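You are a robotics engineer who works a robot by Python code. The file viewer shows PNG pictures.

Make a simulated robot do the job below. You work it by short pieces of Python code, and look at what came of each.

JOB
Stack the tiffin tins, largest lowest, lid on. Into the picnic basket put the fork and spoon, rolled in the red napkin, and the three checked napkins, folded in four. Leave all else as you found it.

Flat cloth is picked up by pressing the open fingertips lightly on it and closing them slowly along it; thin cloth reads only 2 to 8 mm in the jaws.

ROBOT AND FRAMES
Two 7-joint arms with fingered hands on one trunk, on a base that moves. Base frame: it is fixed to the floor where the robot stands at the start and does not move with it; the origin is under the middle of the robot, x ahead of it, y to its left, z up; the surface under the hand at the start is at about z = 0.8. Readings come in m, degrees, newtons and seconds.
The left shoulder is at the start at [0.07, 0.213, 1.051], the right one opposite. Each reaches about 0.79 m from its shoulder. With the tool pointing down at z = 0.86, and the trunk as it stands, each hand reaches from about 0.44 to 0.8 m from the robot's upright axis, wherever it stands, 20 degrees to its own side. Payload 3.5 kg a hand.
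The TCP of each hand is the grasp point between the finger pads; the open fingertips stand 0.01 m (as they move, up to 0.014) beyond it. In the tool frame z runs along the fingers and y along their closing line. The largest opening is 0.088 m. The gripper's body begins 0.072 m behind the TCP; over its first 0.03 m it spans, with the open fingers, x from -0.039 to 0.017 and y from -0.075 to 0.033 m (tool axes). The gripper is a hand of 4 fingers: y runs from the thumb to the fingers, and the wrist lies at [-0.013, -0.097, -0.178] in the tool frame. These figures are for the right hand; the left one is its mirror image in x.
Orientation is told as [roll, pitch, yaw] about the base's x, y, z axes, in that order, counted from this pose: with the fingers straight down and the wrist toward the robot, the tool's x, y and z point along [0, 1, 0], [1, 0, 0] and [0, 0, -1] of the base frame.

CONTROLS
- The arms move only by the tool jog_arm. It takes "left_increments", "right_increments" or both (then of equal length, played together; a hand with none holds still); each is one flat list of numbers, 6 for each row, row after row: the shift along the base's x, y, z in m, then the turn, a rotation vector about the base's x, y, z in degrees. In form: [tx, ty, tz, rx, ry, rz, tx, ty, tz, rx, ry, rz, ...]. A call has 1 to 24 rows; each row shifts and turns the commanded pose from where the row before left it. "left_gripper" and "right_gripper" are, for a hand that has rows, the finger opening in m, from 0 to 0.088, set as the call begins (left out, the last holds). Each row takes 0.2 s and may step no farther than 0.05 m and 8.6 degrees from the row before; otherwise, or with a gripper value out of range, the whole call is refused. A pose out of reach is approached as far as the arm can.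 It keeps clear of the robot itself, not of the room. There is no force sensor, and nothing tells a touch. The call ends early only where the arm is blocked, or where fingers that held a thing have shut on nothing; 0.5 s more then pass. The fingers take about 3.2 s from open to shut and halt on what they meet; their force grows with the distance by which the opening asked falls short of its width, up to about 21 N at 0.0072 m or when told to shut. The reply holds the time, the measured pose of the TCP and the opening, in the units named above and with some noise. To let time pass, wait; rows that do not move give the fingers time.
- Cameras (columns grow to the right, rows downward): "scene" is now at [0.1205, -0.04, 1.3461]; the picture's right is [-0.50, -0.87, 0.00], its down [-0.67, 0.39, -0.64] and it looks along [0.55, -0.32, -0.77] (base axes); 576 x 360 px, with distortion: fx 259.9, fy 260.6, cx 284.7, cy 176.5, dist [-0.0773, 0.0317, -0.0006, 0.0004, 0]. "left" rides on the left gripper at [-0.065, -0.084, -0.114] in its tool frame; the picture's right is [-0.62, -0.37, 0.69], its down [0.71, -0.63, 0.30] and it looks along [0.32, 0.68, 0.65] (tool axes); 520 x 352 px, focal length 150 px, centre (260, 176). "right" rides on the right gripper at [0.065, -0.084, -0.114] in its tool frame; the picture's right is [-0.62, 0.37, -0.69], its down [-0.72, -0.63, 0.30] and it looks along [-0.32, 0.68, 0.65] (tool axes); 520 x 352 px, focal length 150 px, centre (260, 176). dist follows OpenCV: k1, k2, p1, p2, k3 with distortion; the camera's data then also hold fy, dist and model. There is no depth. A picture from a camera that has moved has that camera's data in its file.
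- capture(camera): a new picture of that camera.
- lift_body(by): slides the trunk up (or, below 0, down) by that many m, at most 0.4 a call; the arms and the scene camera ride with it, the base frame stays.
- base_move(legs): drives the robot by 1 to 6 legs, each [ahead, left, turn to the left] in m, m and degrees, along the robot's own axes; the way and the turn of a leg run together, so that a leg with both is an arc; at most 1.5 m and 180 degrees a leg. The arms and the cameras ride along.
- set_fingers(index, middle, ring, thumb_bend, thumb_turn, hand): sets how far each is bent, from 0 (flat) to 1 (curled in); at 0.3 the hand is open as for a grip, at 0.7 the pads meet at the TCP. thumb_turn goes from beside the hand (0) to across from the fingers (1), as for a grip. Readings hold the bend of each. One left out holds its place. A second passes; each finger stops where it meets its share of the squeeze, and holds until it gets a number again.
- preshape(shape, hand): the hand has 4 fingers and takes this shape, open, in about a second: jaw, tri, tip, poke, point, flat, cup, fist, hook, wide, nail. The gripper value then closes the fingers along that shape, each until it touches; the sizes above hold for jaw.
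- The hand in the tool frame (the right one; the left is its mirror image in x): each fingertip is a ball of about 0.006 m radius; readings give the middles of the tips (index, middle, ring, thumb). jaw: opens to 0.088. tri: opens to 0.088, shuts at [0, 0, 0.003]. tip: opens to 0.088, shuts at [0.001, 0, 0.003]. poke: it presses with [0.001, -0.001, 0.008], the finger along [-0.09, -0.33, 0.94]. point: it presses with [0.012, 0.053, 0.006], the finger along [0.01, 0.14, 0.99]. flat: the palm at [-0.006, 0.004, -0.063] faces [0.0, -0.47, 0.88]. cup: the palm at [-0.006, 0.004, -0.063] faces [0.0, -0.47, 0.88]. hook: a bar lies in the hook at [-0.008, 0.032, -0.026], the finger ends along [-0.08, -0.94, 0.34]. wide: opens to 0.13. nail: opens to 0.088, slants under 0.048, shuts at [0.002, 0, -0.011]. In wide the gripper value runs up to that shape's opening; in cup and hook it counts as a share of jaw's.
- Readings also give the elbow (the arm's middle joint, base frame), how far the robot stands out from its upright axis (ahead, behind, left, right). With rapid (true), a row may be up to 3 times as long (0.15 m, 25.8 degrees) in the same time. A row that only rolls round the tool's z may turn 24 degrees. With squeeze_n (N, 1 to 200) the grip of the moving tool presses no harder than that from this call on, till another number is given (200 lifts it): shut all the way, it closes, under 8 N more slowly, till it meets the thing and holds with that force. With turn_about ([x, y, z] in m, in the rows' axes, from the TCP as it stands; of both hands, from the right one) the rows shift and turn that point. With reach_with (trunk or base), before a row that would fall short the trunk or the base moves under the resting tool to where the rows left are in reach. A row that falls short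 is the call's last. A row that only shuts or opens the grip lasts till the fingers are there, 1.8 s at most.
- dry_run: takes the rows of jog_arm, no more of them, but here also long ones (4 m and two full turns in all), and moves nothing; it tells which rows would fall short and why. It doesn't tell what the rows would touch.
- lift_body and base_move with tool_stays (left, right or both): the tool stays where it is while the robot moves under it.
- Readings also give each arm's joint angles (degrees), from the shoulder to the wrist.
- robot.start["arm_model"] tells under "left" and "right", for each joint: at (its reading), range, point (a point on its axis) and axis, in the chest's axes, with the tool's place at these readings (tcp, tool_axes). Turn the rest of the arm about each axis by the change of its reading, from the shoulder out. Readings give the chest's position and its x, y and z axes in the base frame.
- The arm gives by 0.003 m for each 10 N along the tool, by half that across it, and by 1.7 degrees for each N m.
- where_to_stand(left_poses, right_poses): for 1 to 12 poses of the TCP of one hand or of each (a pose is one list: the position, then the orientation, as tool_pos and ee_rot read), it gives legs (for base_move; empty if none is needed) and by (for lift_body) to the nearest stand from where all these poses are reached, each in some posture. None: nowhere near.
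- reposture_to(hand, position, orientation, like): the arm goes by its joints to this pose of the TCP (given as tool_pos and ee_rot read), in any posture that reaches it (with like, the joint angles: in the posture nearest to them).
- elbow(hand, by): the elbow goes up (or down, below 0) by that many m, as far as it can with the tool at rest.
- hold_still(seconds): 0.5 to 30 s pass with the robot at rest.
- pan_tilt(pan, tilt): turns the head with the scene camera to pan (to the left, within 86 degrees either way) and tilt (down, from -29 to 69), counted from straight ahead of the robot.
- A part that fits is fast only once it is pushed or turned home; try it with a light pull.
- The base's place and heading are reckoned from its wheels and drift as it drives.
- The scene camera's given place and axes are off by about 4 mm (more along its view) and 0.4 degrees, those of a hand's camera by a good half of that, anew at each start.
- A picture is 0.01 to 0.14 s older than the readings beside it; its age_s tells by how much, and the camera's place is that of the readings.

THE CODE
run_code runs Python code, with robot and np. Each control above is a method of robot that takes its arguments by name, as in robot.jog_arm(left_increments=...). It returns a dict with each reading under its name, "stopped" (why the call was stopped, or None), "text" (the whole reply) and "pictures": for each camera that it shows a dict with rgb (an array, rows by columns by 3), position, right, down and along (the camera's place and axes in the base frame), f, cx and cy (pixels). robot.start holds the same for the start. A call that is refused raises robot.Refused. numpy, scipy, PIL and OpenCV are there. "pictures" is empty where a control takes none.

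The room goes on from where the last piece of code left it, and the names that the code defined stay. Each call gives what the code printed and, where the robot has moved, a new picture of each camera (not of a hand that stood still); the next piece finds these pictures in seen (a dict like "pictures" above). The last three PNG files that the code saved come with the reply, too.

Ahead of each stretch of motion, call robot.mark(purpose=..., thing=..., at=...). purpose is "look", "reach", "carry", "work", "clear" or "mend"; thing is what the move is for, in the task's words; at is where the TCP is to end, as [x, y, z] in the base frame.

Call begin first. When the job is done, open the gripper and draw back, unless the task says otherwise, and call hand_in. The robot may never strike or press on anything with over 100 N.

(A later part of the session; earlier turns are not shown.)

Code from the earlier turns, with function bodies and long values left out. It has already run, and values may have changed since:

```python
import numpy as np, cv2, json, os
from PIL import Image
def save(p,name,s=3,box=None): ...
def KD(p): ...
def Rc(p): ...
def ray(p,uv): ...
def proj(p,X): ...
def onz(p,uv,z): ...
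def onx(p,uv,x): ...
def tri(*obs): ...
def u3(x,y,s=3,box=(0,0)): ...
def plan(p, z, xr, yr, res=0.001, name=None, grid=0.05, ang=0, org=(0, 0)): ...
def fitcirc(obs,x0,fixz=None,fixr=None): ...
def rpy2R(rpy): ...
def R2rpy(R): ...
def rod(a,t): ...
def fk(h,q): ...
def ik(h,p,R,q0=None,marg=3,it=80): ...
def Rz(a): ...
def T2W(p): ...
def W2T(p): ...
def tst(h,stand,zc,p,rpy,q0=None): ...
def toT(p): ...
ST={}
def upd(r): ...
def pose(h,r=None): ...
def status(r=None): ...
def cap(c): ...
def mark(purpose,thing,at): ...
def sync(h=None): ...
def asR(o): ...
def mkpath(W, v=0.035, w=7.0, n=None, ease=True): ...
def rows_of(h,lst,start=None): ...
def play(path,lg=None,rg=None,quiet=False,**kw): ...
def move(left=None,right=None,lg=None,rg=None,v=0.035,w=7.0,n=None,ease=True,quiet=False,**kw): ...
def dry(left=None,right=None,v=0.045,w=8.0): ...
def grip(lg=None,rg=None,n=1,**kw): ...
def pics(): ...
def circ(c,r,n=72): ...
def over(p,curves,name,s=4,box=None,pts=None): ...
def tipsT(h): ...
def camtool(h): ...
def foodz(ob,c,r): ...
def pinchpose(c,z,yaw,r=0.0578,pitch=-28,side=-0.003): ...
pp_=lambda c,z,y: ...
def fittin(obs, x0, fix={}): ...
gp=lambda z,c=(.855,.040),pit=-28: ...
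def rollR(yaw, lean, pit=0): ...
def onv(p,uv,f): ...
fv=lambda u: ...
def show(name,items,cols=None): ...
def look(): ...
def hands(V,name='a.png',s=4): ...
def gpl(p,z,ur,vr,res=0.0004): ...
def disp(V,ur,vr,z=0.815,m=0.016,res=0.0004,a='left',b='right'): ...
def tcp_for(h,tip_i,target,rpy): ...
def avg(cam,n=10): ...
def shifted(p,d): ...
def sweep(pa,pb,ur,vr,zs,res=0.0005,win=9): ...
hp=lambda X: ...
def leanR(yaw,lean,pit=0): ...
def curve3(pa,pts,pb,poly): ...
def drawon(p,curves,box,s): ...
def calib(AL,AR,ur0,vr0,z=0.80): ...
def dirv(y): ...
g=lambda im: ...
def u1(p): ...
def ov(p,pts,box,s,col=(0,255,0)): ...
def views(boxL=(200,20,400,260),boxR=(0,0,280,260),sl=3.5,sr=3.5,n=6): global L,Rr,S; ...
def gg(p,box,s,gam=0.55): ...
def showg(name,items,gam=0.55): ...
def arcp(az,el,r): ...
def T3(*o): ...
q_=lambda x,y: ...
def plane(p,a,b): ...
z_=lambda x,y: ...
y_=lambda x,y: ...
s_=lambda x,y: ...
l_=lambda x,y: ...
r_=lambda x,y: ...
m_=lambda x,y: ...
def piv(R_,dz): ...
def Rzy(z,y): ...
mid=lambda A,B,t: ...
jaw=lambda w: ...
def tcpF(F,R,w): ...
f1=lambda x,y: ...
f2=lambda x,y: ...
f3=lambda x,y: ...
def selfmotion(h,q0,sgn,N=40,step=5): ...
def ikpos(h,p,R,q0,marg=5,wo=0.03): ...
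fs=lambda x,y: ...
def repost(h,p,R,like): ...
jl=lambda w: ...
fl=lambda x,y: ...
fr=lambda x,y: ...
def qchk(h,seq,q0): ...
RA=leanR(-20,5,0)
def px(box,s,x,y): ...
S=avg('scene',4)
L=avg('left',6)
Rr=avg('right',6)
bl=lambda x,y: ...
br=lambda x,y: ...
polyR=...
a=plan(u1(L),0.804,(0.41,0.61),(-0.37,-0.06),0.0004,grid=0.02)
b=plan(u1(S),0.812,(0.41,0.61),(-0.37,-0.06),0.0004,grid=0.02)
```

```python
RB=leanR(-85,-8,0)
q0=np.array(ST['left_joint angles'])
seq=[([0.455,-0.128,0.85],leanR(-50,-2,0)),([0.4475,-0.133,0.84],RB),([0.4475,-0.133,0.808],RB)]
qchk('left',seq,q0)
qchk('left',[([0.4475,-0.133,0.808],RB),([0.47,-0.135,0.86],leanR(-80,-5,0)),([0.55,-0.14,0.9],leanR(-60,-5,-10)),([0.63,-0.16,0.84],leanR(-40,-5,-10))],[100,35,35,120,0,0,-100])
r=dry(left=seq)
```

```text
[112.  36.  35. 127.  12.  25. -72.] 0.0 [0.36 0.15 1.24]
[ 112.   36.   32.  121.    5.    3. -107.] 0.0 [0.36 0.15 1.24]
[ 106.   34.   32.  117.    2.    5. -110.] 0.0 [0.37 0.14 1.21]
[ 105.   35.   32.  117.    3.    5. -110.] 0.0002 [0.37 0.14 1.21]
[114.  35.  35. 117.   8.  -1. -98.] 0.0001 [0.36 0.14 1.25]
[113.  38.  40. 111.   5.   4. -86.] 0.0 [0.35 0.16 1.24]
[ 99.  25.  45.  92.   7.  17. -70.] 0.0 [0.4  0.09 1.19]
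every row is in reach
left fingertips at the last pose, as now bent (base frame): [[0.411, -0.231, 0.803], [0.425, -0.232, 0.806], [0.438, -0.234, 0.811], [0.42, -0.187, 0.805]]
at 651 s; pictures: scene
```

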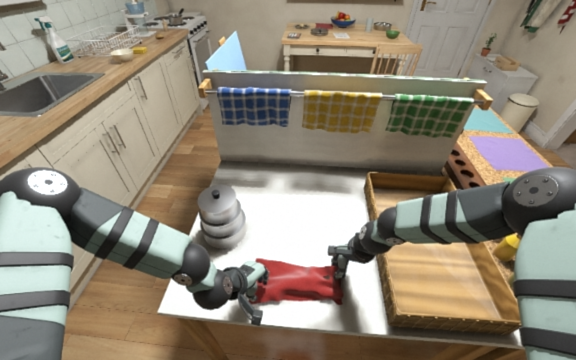

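```python
RB=leanR(-85,-4,0)
mark('mend','red napkin',[0.4475,-0.133,0.832])
move(left=[([0.455,-0.128,0.845],leanR(-50,0,0)),([0.4475,-0.133,0.832],RB)],lg=0.045,v=0.02,w=8)
L=avg('left',6);Rr=avg('right',4);S=avg('scene',4)
t=tipsT('left');print(t)
showg('a.png',[(L,(180,60,400,300),6)],0.6)
showg('c.png',[(Rr,(0,0,300,280),4)],0.7)
a=plan(u1(L),0.803,(0.40,0.58),(-0.24,-0.06),0.00025,grid=0.01,name='b.png')
```

```text
left rows 10 at [ 0.448  -0.1325  0.8319] [  4.2  -0.4 -85.1] w 0.0441 err [ 0.5  0.5 -0.1] 0.5 t 653.1
[[ 0.4457 -0.1612  0.8273]
 [ 0.4594 -0.1603  0.8302]
 [ 0.4742 -0.159   0.8334]
 [ 0.4453 -0.1037  0.8293]]
at 653 s; pictures: scene, left, a.png, c.png, b.png
```

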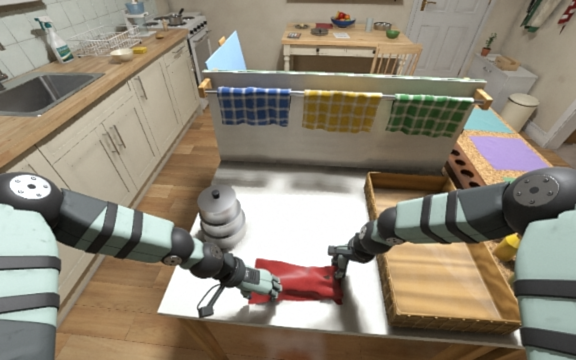

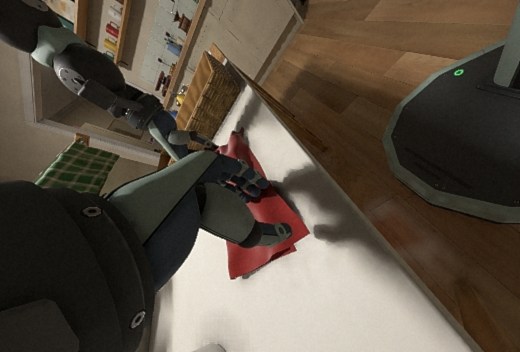

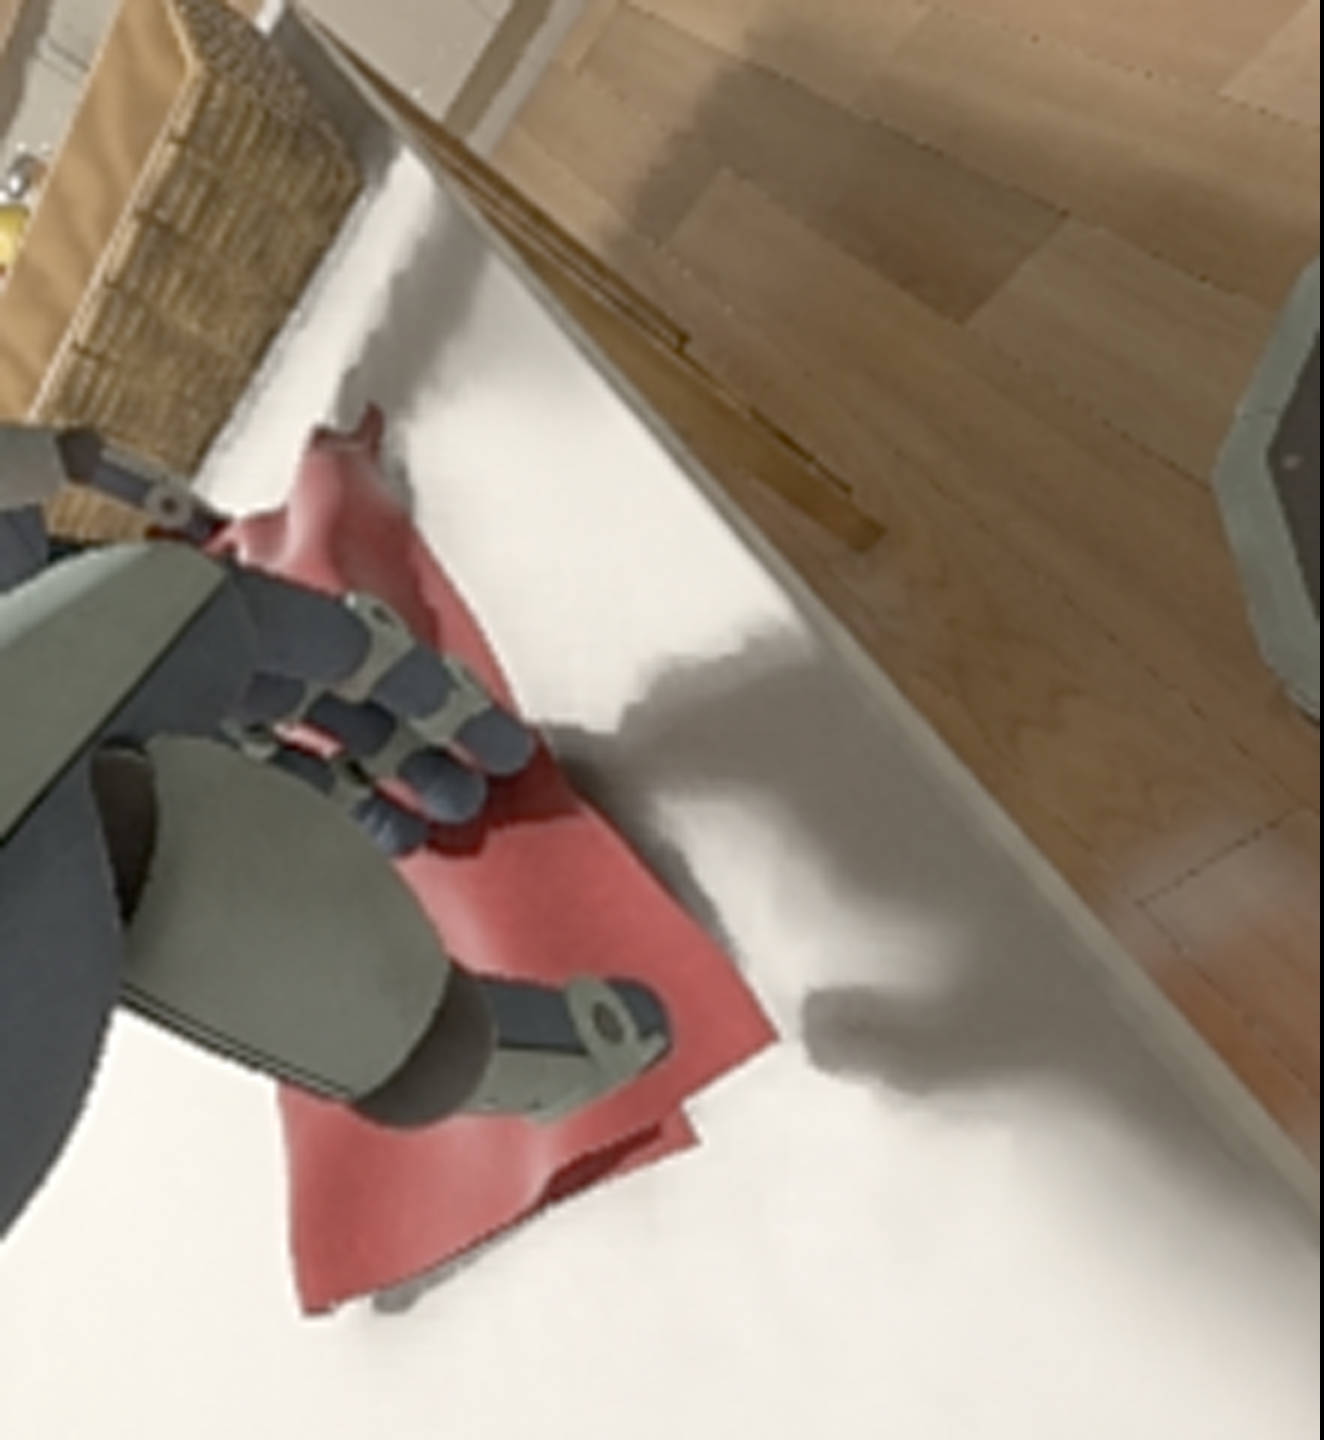

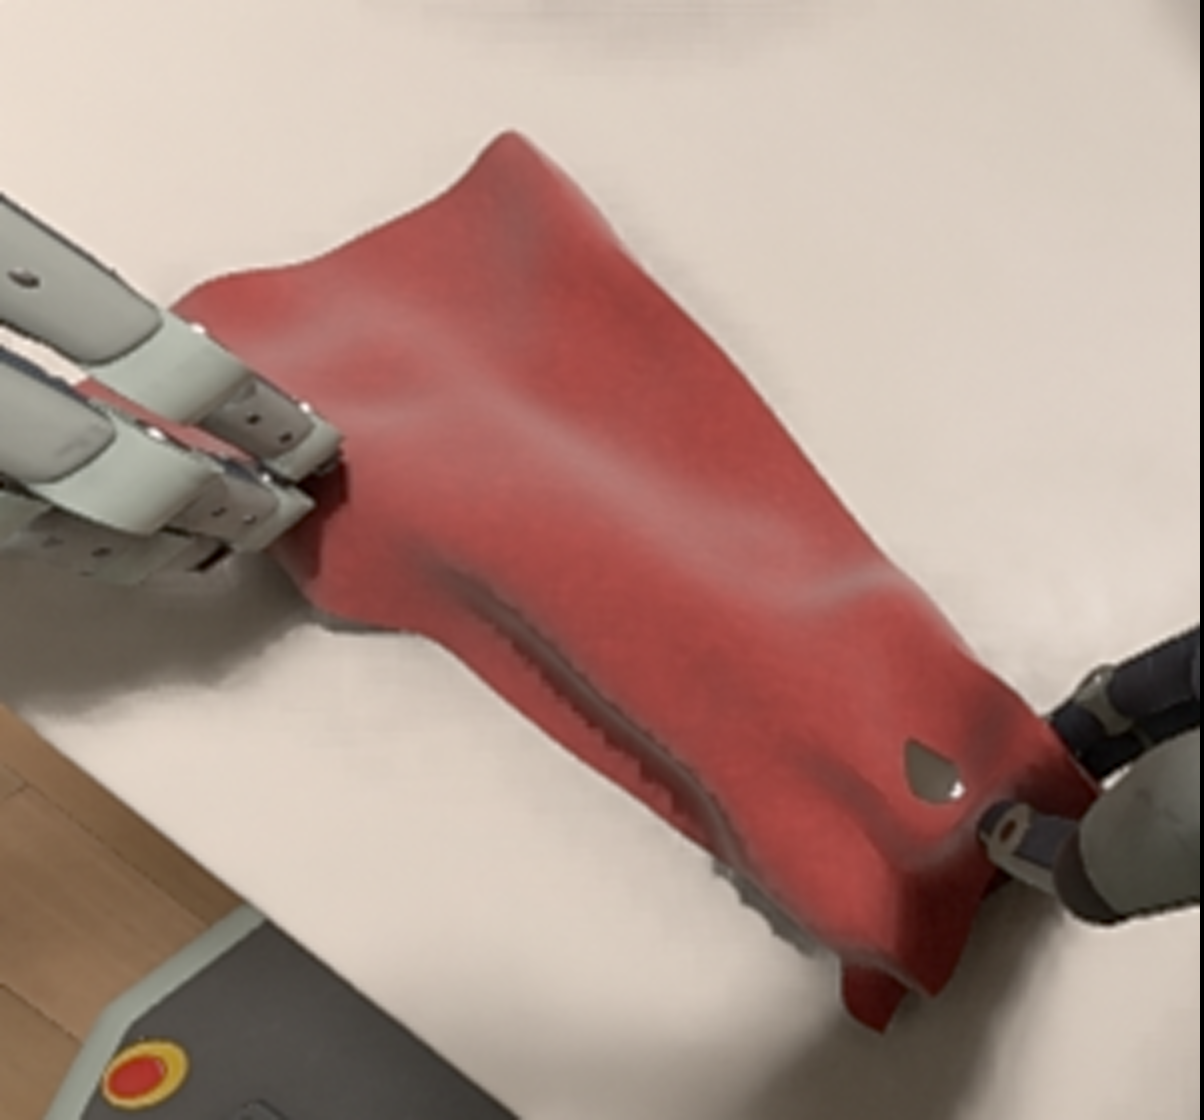

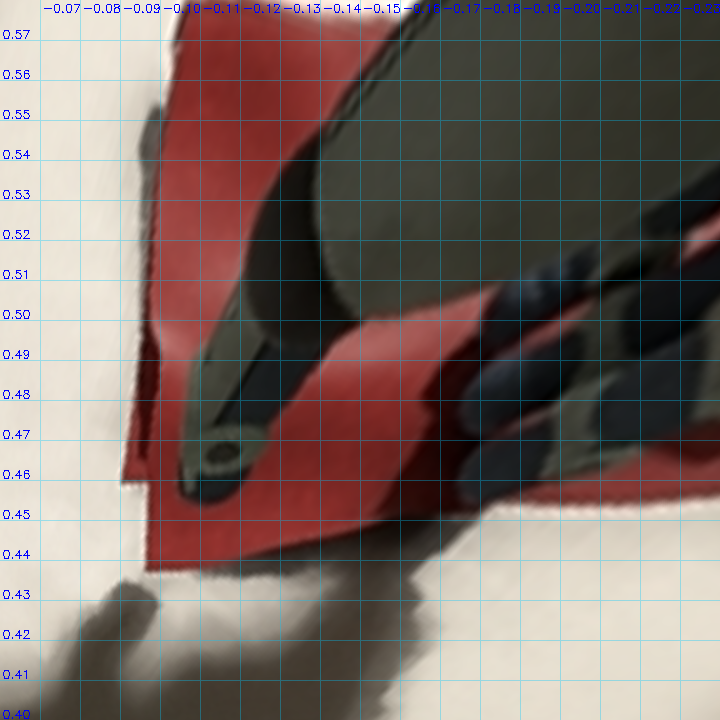

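```python
mark('mend','red napkin',[0.4475,-0.1305,0.808])
move(left=[([0.4475,-0.1305,0.812],RB)],v=0.008)
L=avg('left',3);Rr=avg('right',3)
print(tipsT('left'))
showg('a.png',[(L,(220,120,340,280),6),(Rr,(0,0,300,280),3)],0.6)
```

```text
left rows 4 at [ 0.4476 -0.1301  0.8119] [  4.2  -0.4 -85. ] w 0.0441 err [ 0.1  0.4 -0.1] 0.4 t 654.2
[[ 0.4453 -0.1588  0.8073]
 [ 0.459  -0.1579  0.8102]
 [ 0.4738 -0.1566  0.8134]
 [ 0.4449 -0.1013  0.8093]]
at 654 s; pictures: scene, left, a.png
```

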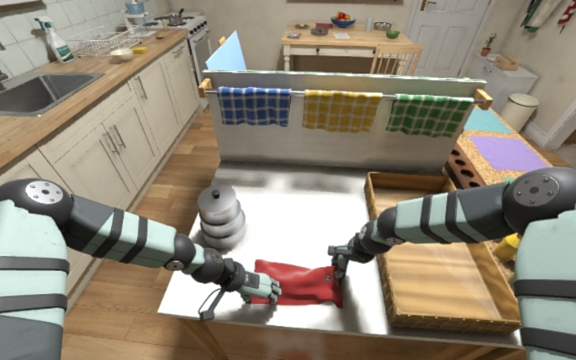

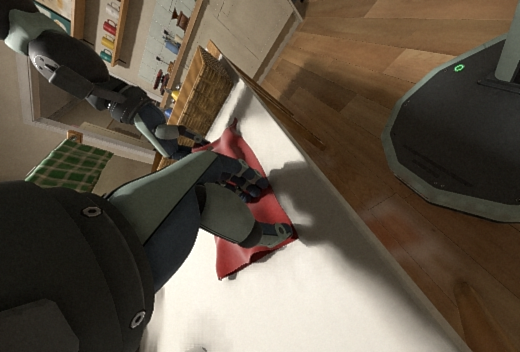

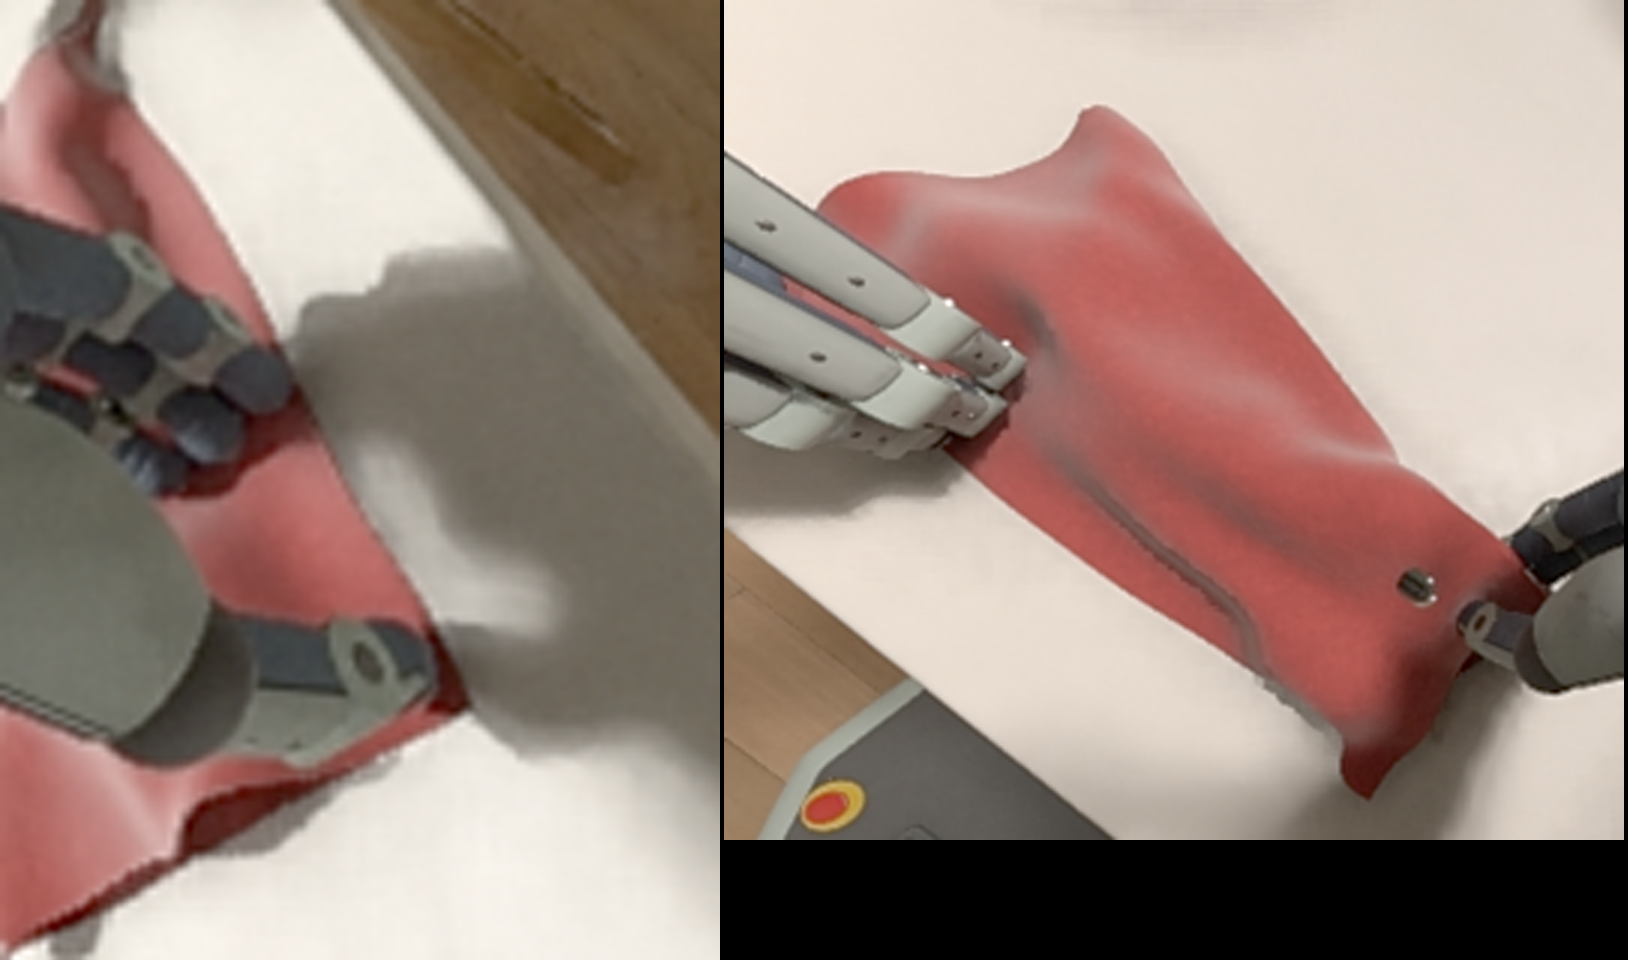

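```python
L=avg('left',6);Rr=avg('right',6);S=avg('scene',4)
showg('a.png',[(L,(195,110,320,300),8)],0.6)
showg('c.png',[(Rr,(0,0,300,280),5)],0.7)
showg('b.png',[(S,(220,230,370,330),8)],0.8)
```

```text
at 654 s; pictures: a.png, c.png, b.png
```

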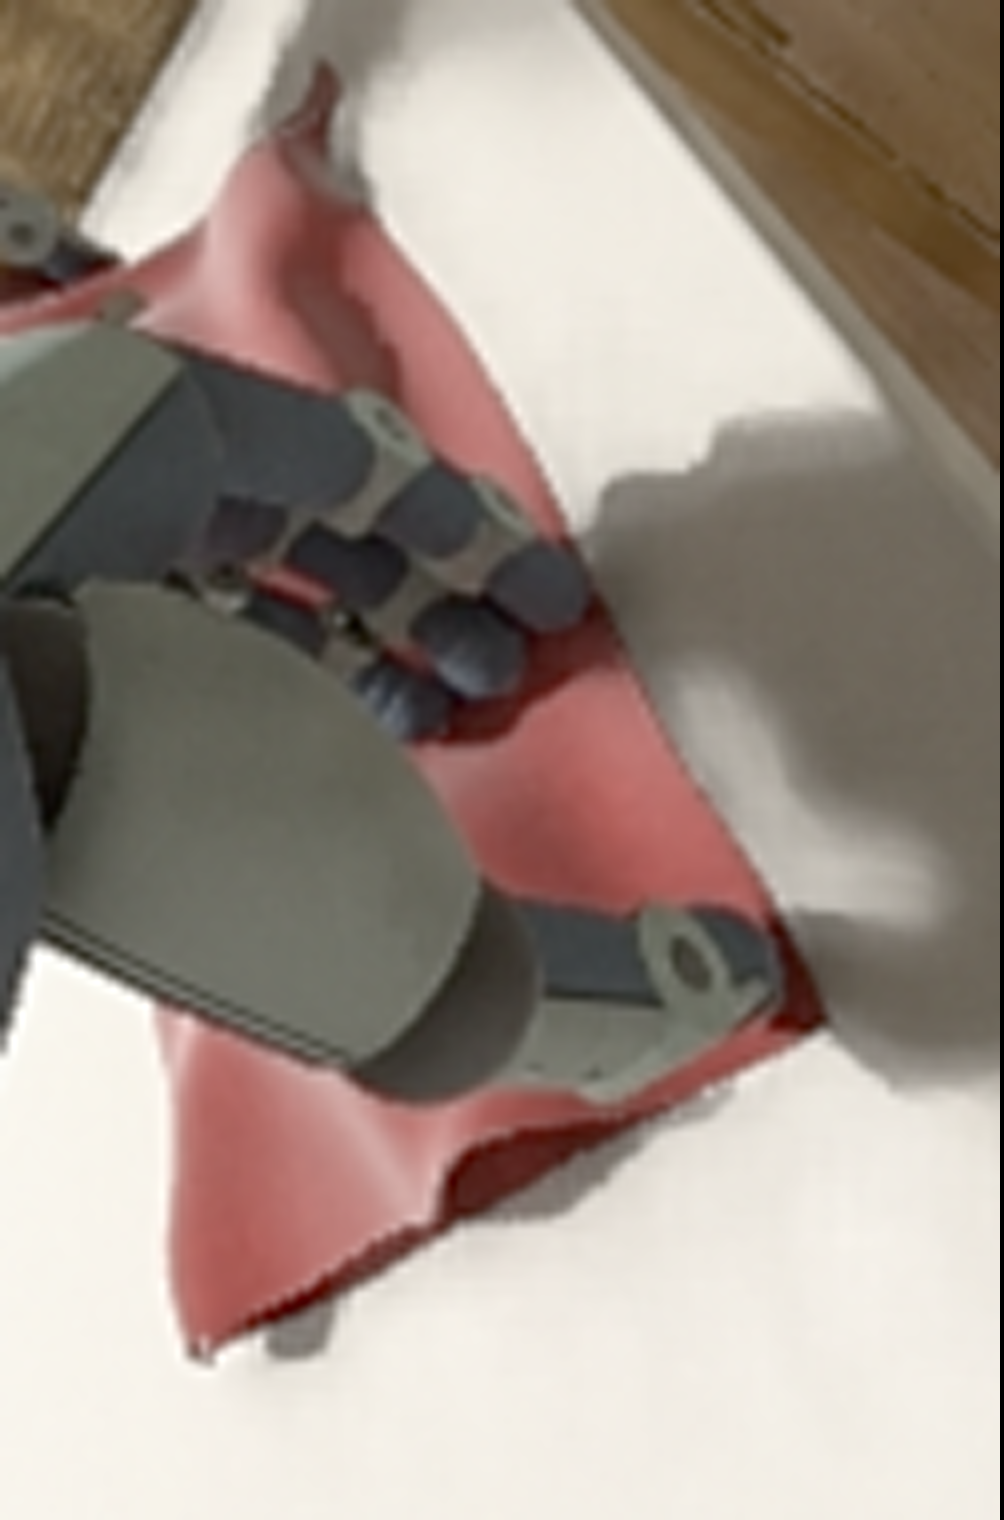

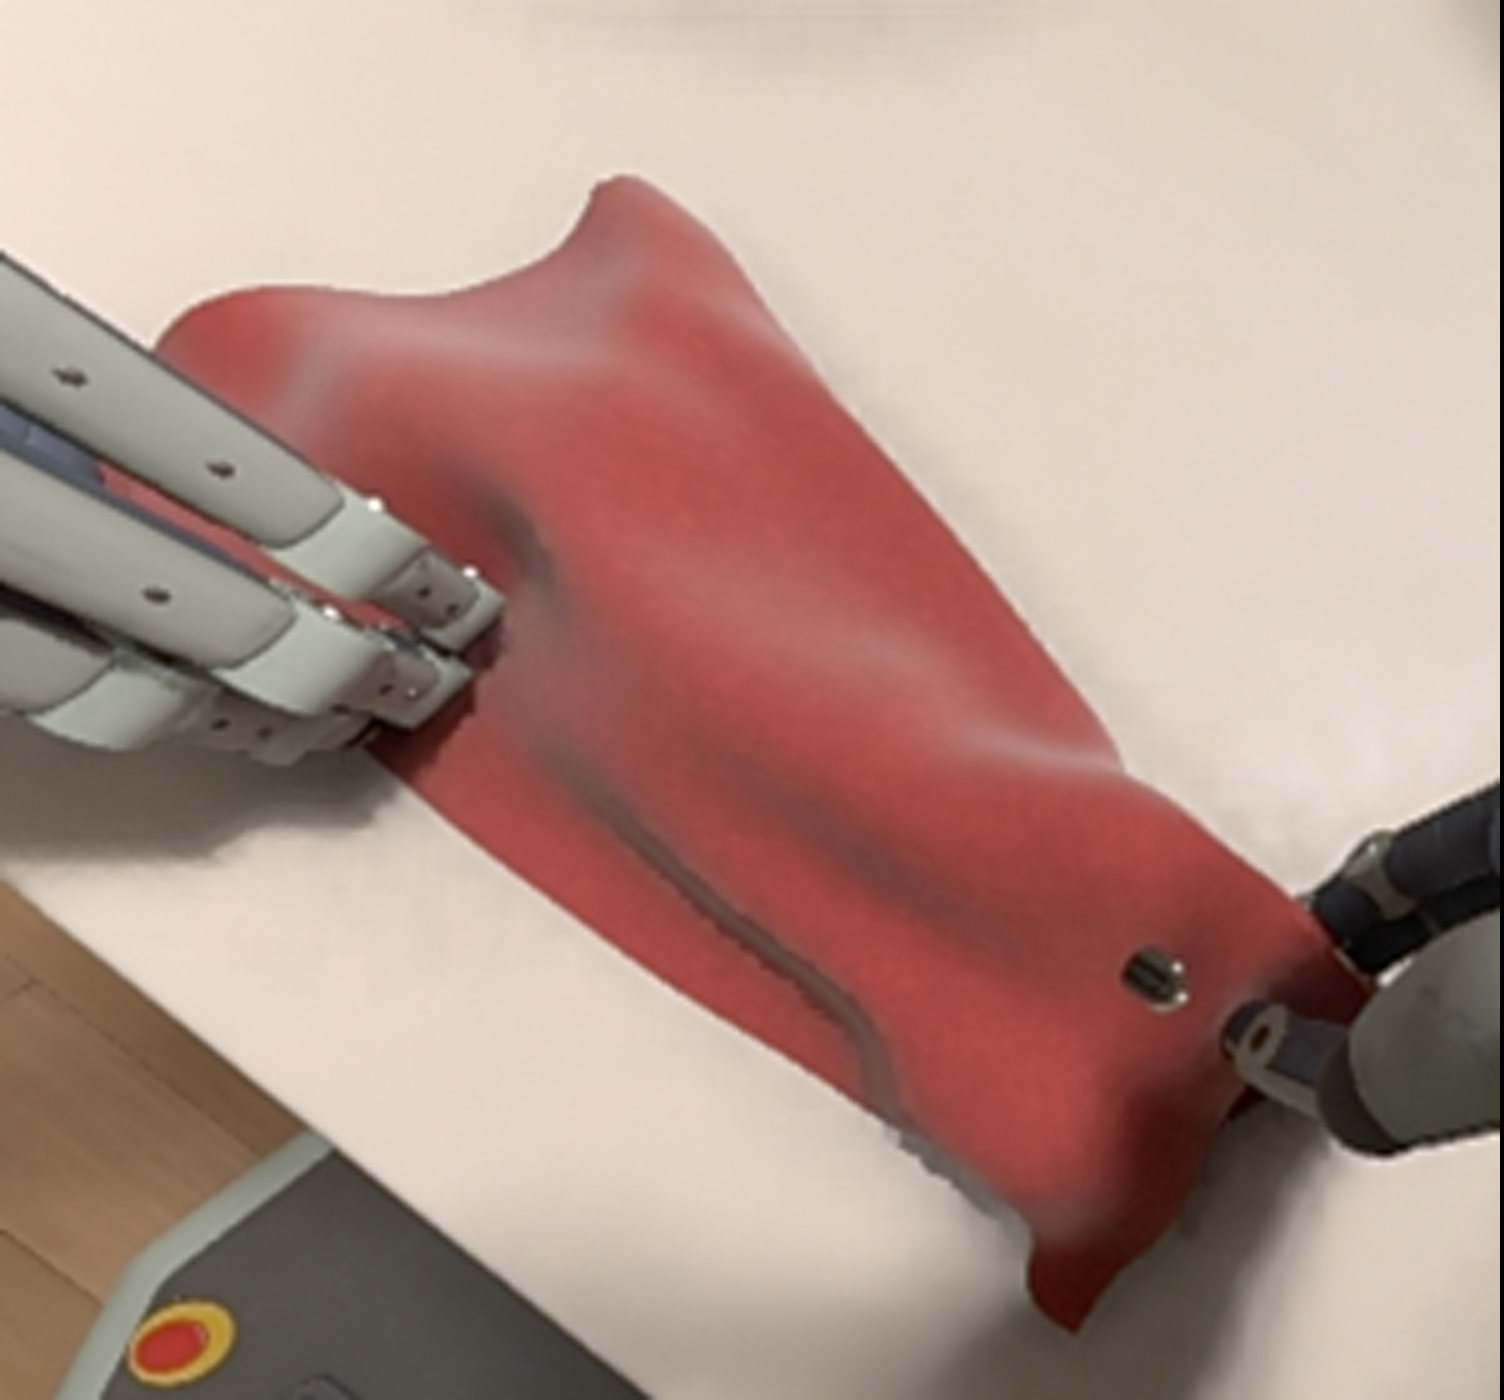

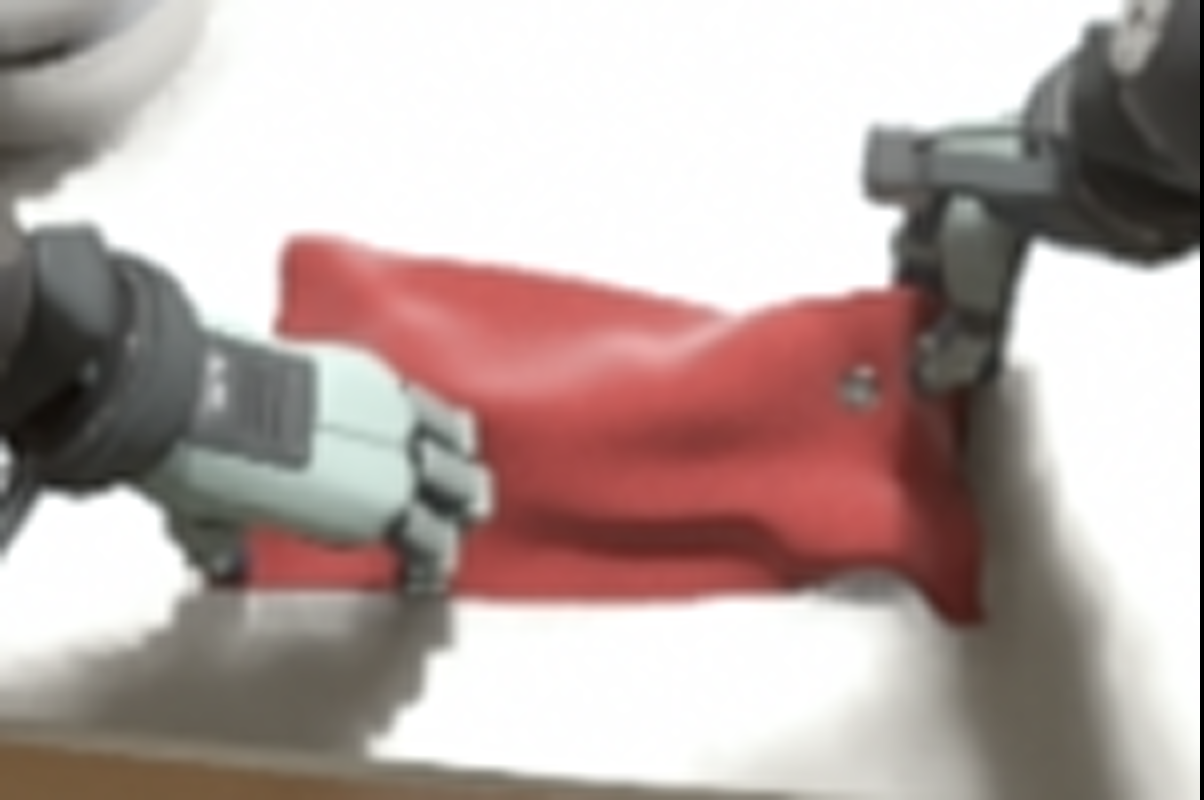

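```python
p0=np.array([0.4475,-0.1305,0.8078])
move(left=[(p0,RB)],n=2,ease=False)
print(tipsT('left'))
d=RB[:,1]*0.020
move(left=[(p0+[d[0],d[1],0],RB)],lg=0.0,n=7,ease=False,squeeze_n=10)
grip(lg=0.0)
L=avg('left',4);Rr=avg('right',4);S=avg('scene',4)
print(tipsT('left'))
showg('a.png',[(L,(195,110,320,300),6),(Rr,(0,0,300,280),4)],0.6)
```

```text
left rows 2 at [ 0.4479 -0.1304  0.8099] [  4.3  -0.6 -85. ] w 0.0444 err [0.4 0.1 2.1] 0.7 t 655.1
[[ 0.4456 -0.1591  0.8054]
 [ 0.4593 -0.1582  0.8083]
 [ 0.474  -0.1569  0.8116]
 [ 0.4451 -0.1016  0.8072]]
left rows 7 at [ 0.4487 -0.15    0.8104] [  4.2  -0.4 -85. ] w 0.0 err [-0.6  0.4  2.6] 0.4 t 657.0
left rows 1 at [ 0.4495 -0.1506  0.8107] [  4.4  -0.4 -85. ] w 0.0 err [ 0.2 -0.2  2.9] 0.6 t 657.7
[[ 0.4434 -0.1498  0.8082]
 [ 0.4589 -0.151   0.8073]
 [ 0.472  -0.1481  0.8119]
 [ 0.4488 -0.1456  0.8067]]
at 658 s; pictures: scene, left, a.png
```

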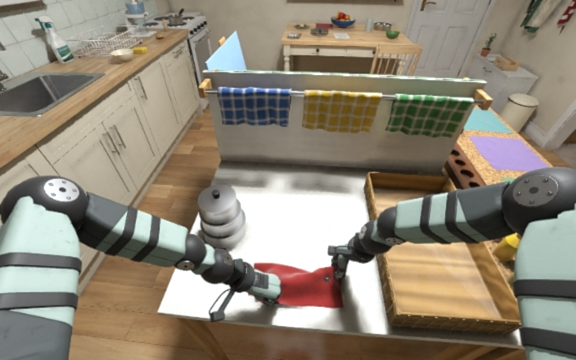

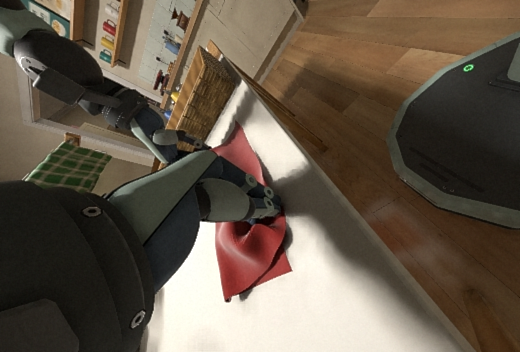

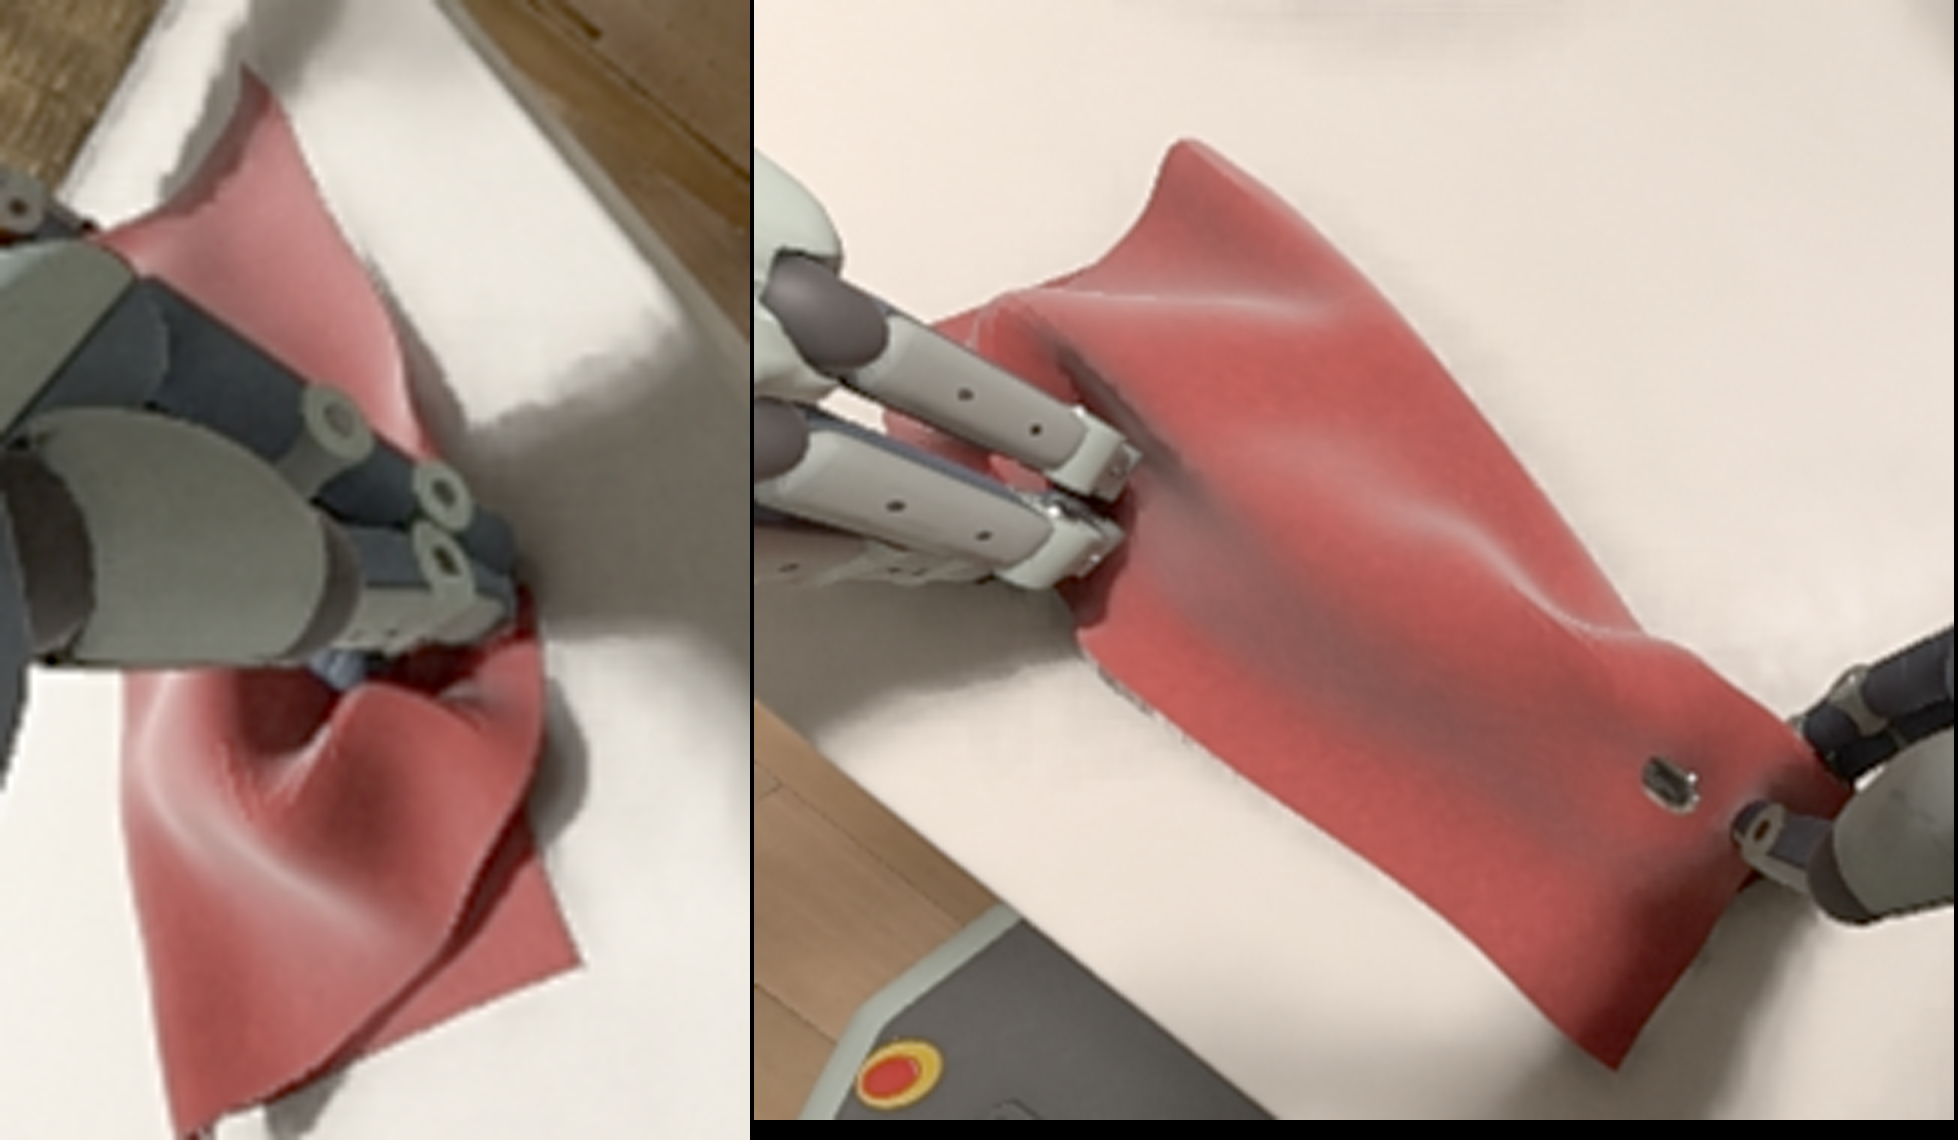

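```python
mark('mend','red napkin',[0.452,-0.150,0.835])
move(left=[([0.452,-0.150,0.835],RB)],v=0.008)
L=avg('left',4);Rr=avg('right',4);S=avg('scene',4)
showg('a.png',[(L,(195,110,330,310),7)],0.6)
showg('c.png',[(Rr,(0,0,300,280),5)],0.7)
```

```text
left rows 5 at [ 0.4519 -0.1489  0.8348] [  4.2  -0.3 -85. ] w 0.0 err [-0.1  1.1 -0.2] 0.4 t 659.3
at 659 s; pictures: scene, left, a.png, c.png
```

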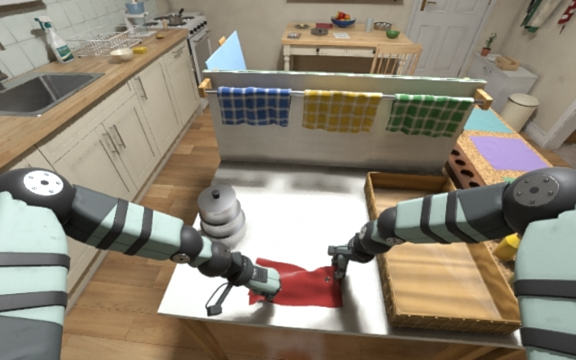

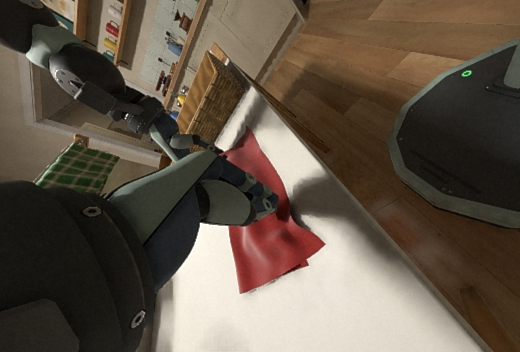

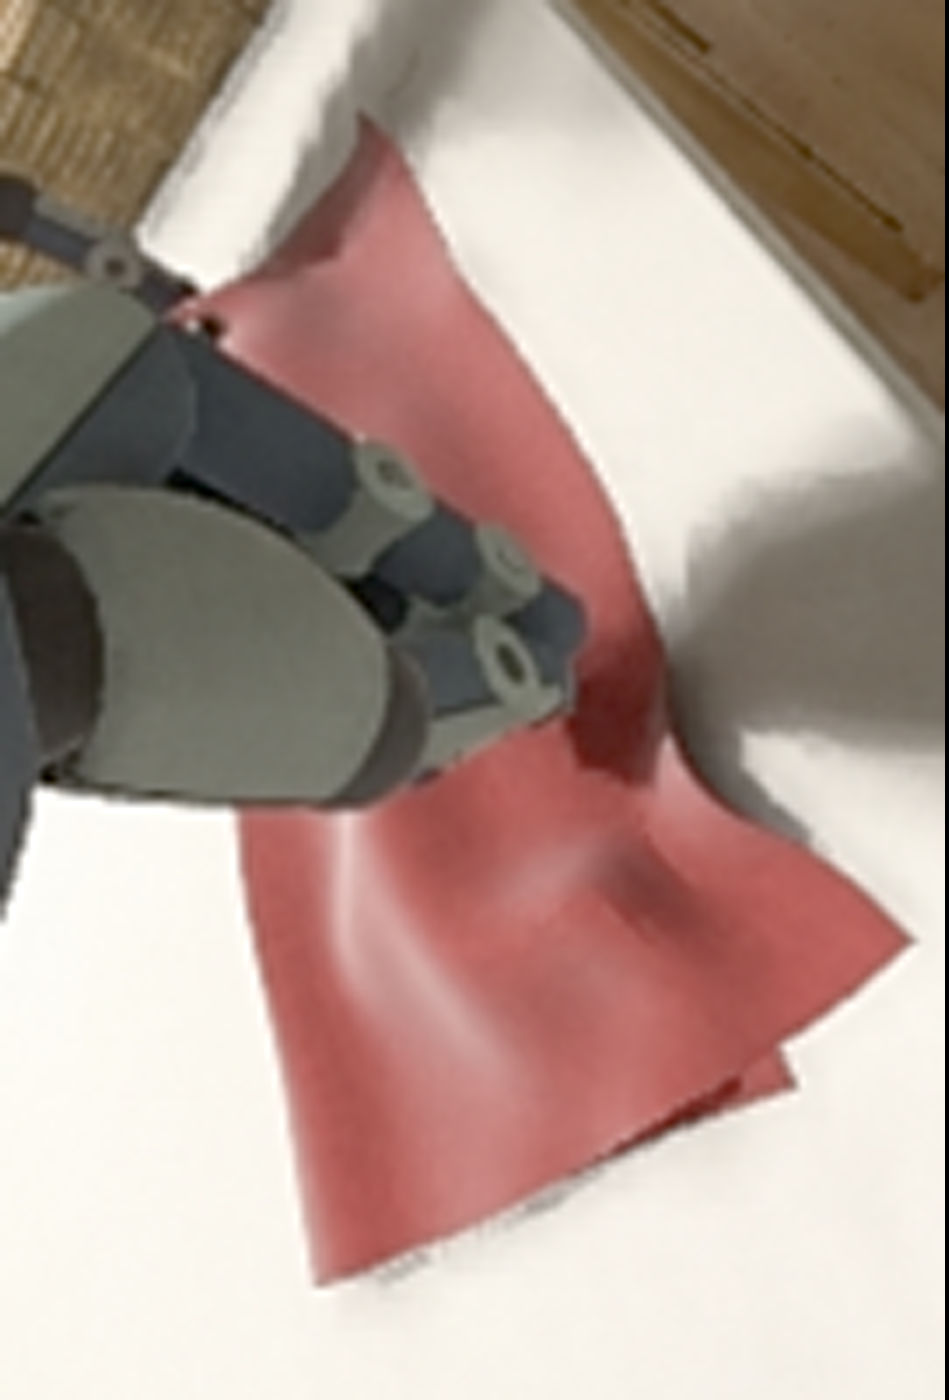

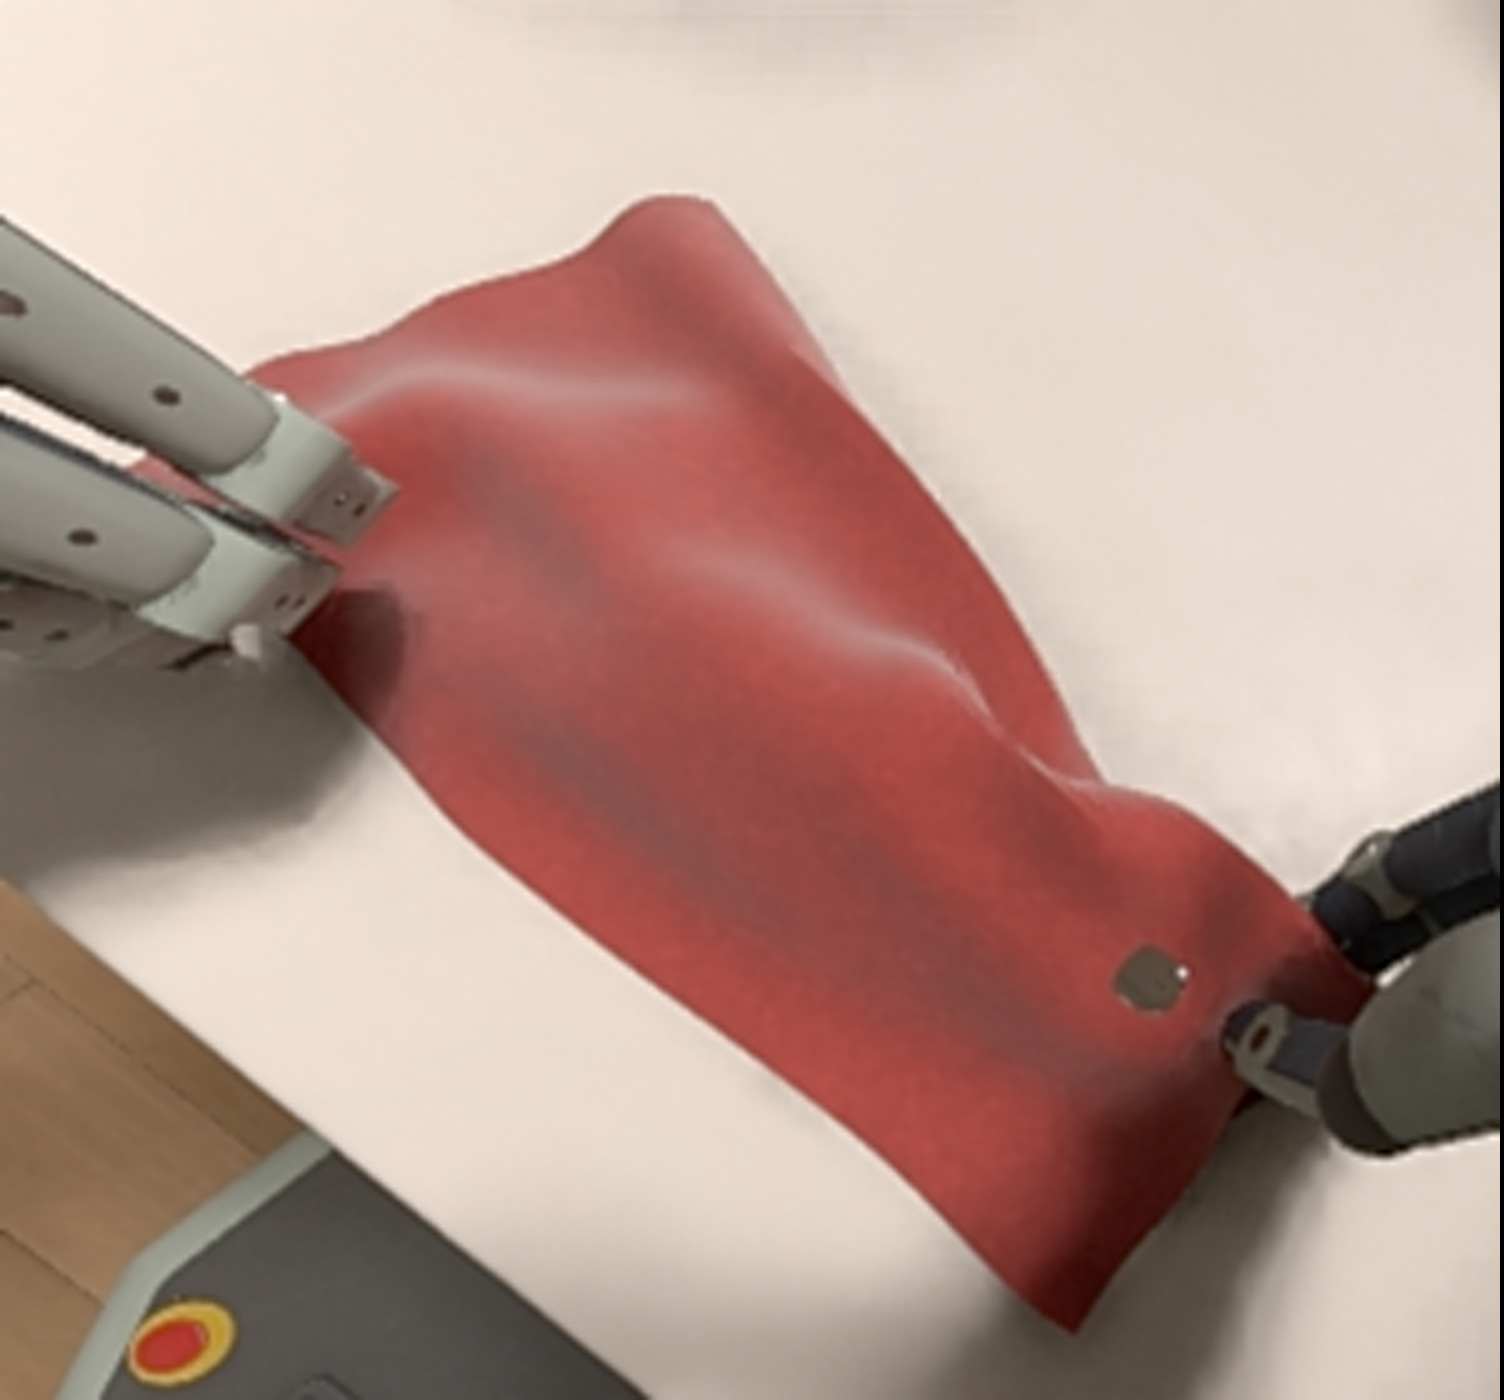

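```python
a=plan(u1(L),0.803,(0.39,0.60),(-0.37,-0.06),0.00033,grid=0.02)
b=plan(u1(S),0.808,(0.39,0.60),(-0.37,-0.06),0.00033,grid=0.02)
c=plan(u1(Rr),0.806,(0.39,0.60),(-0.37,-0.06),0.00033,grid=0.02)
Image.fromarray(np.vstack([np.hstack([a,b]),np.hstack([c,c*0])])).save('a.png')
```

```text
at 659 s; pictures: a.png
```

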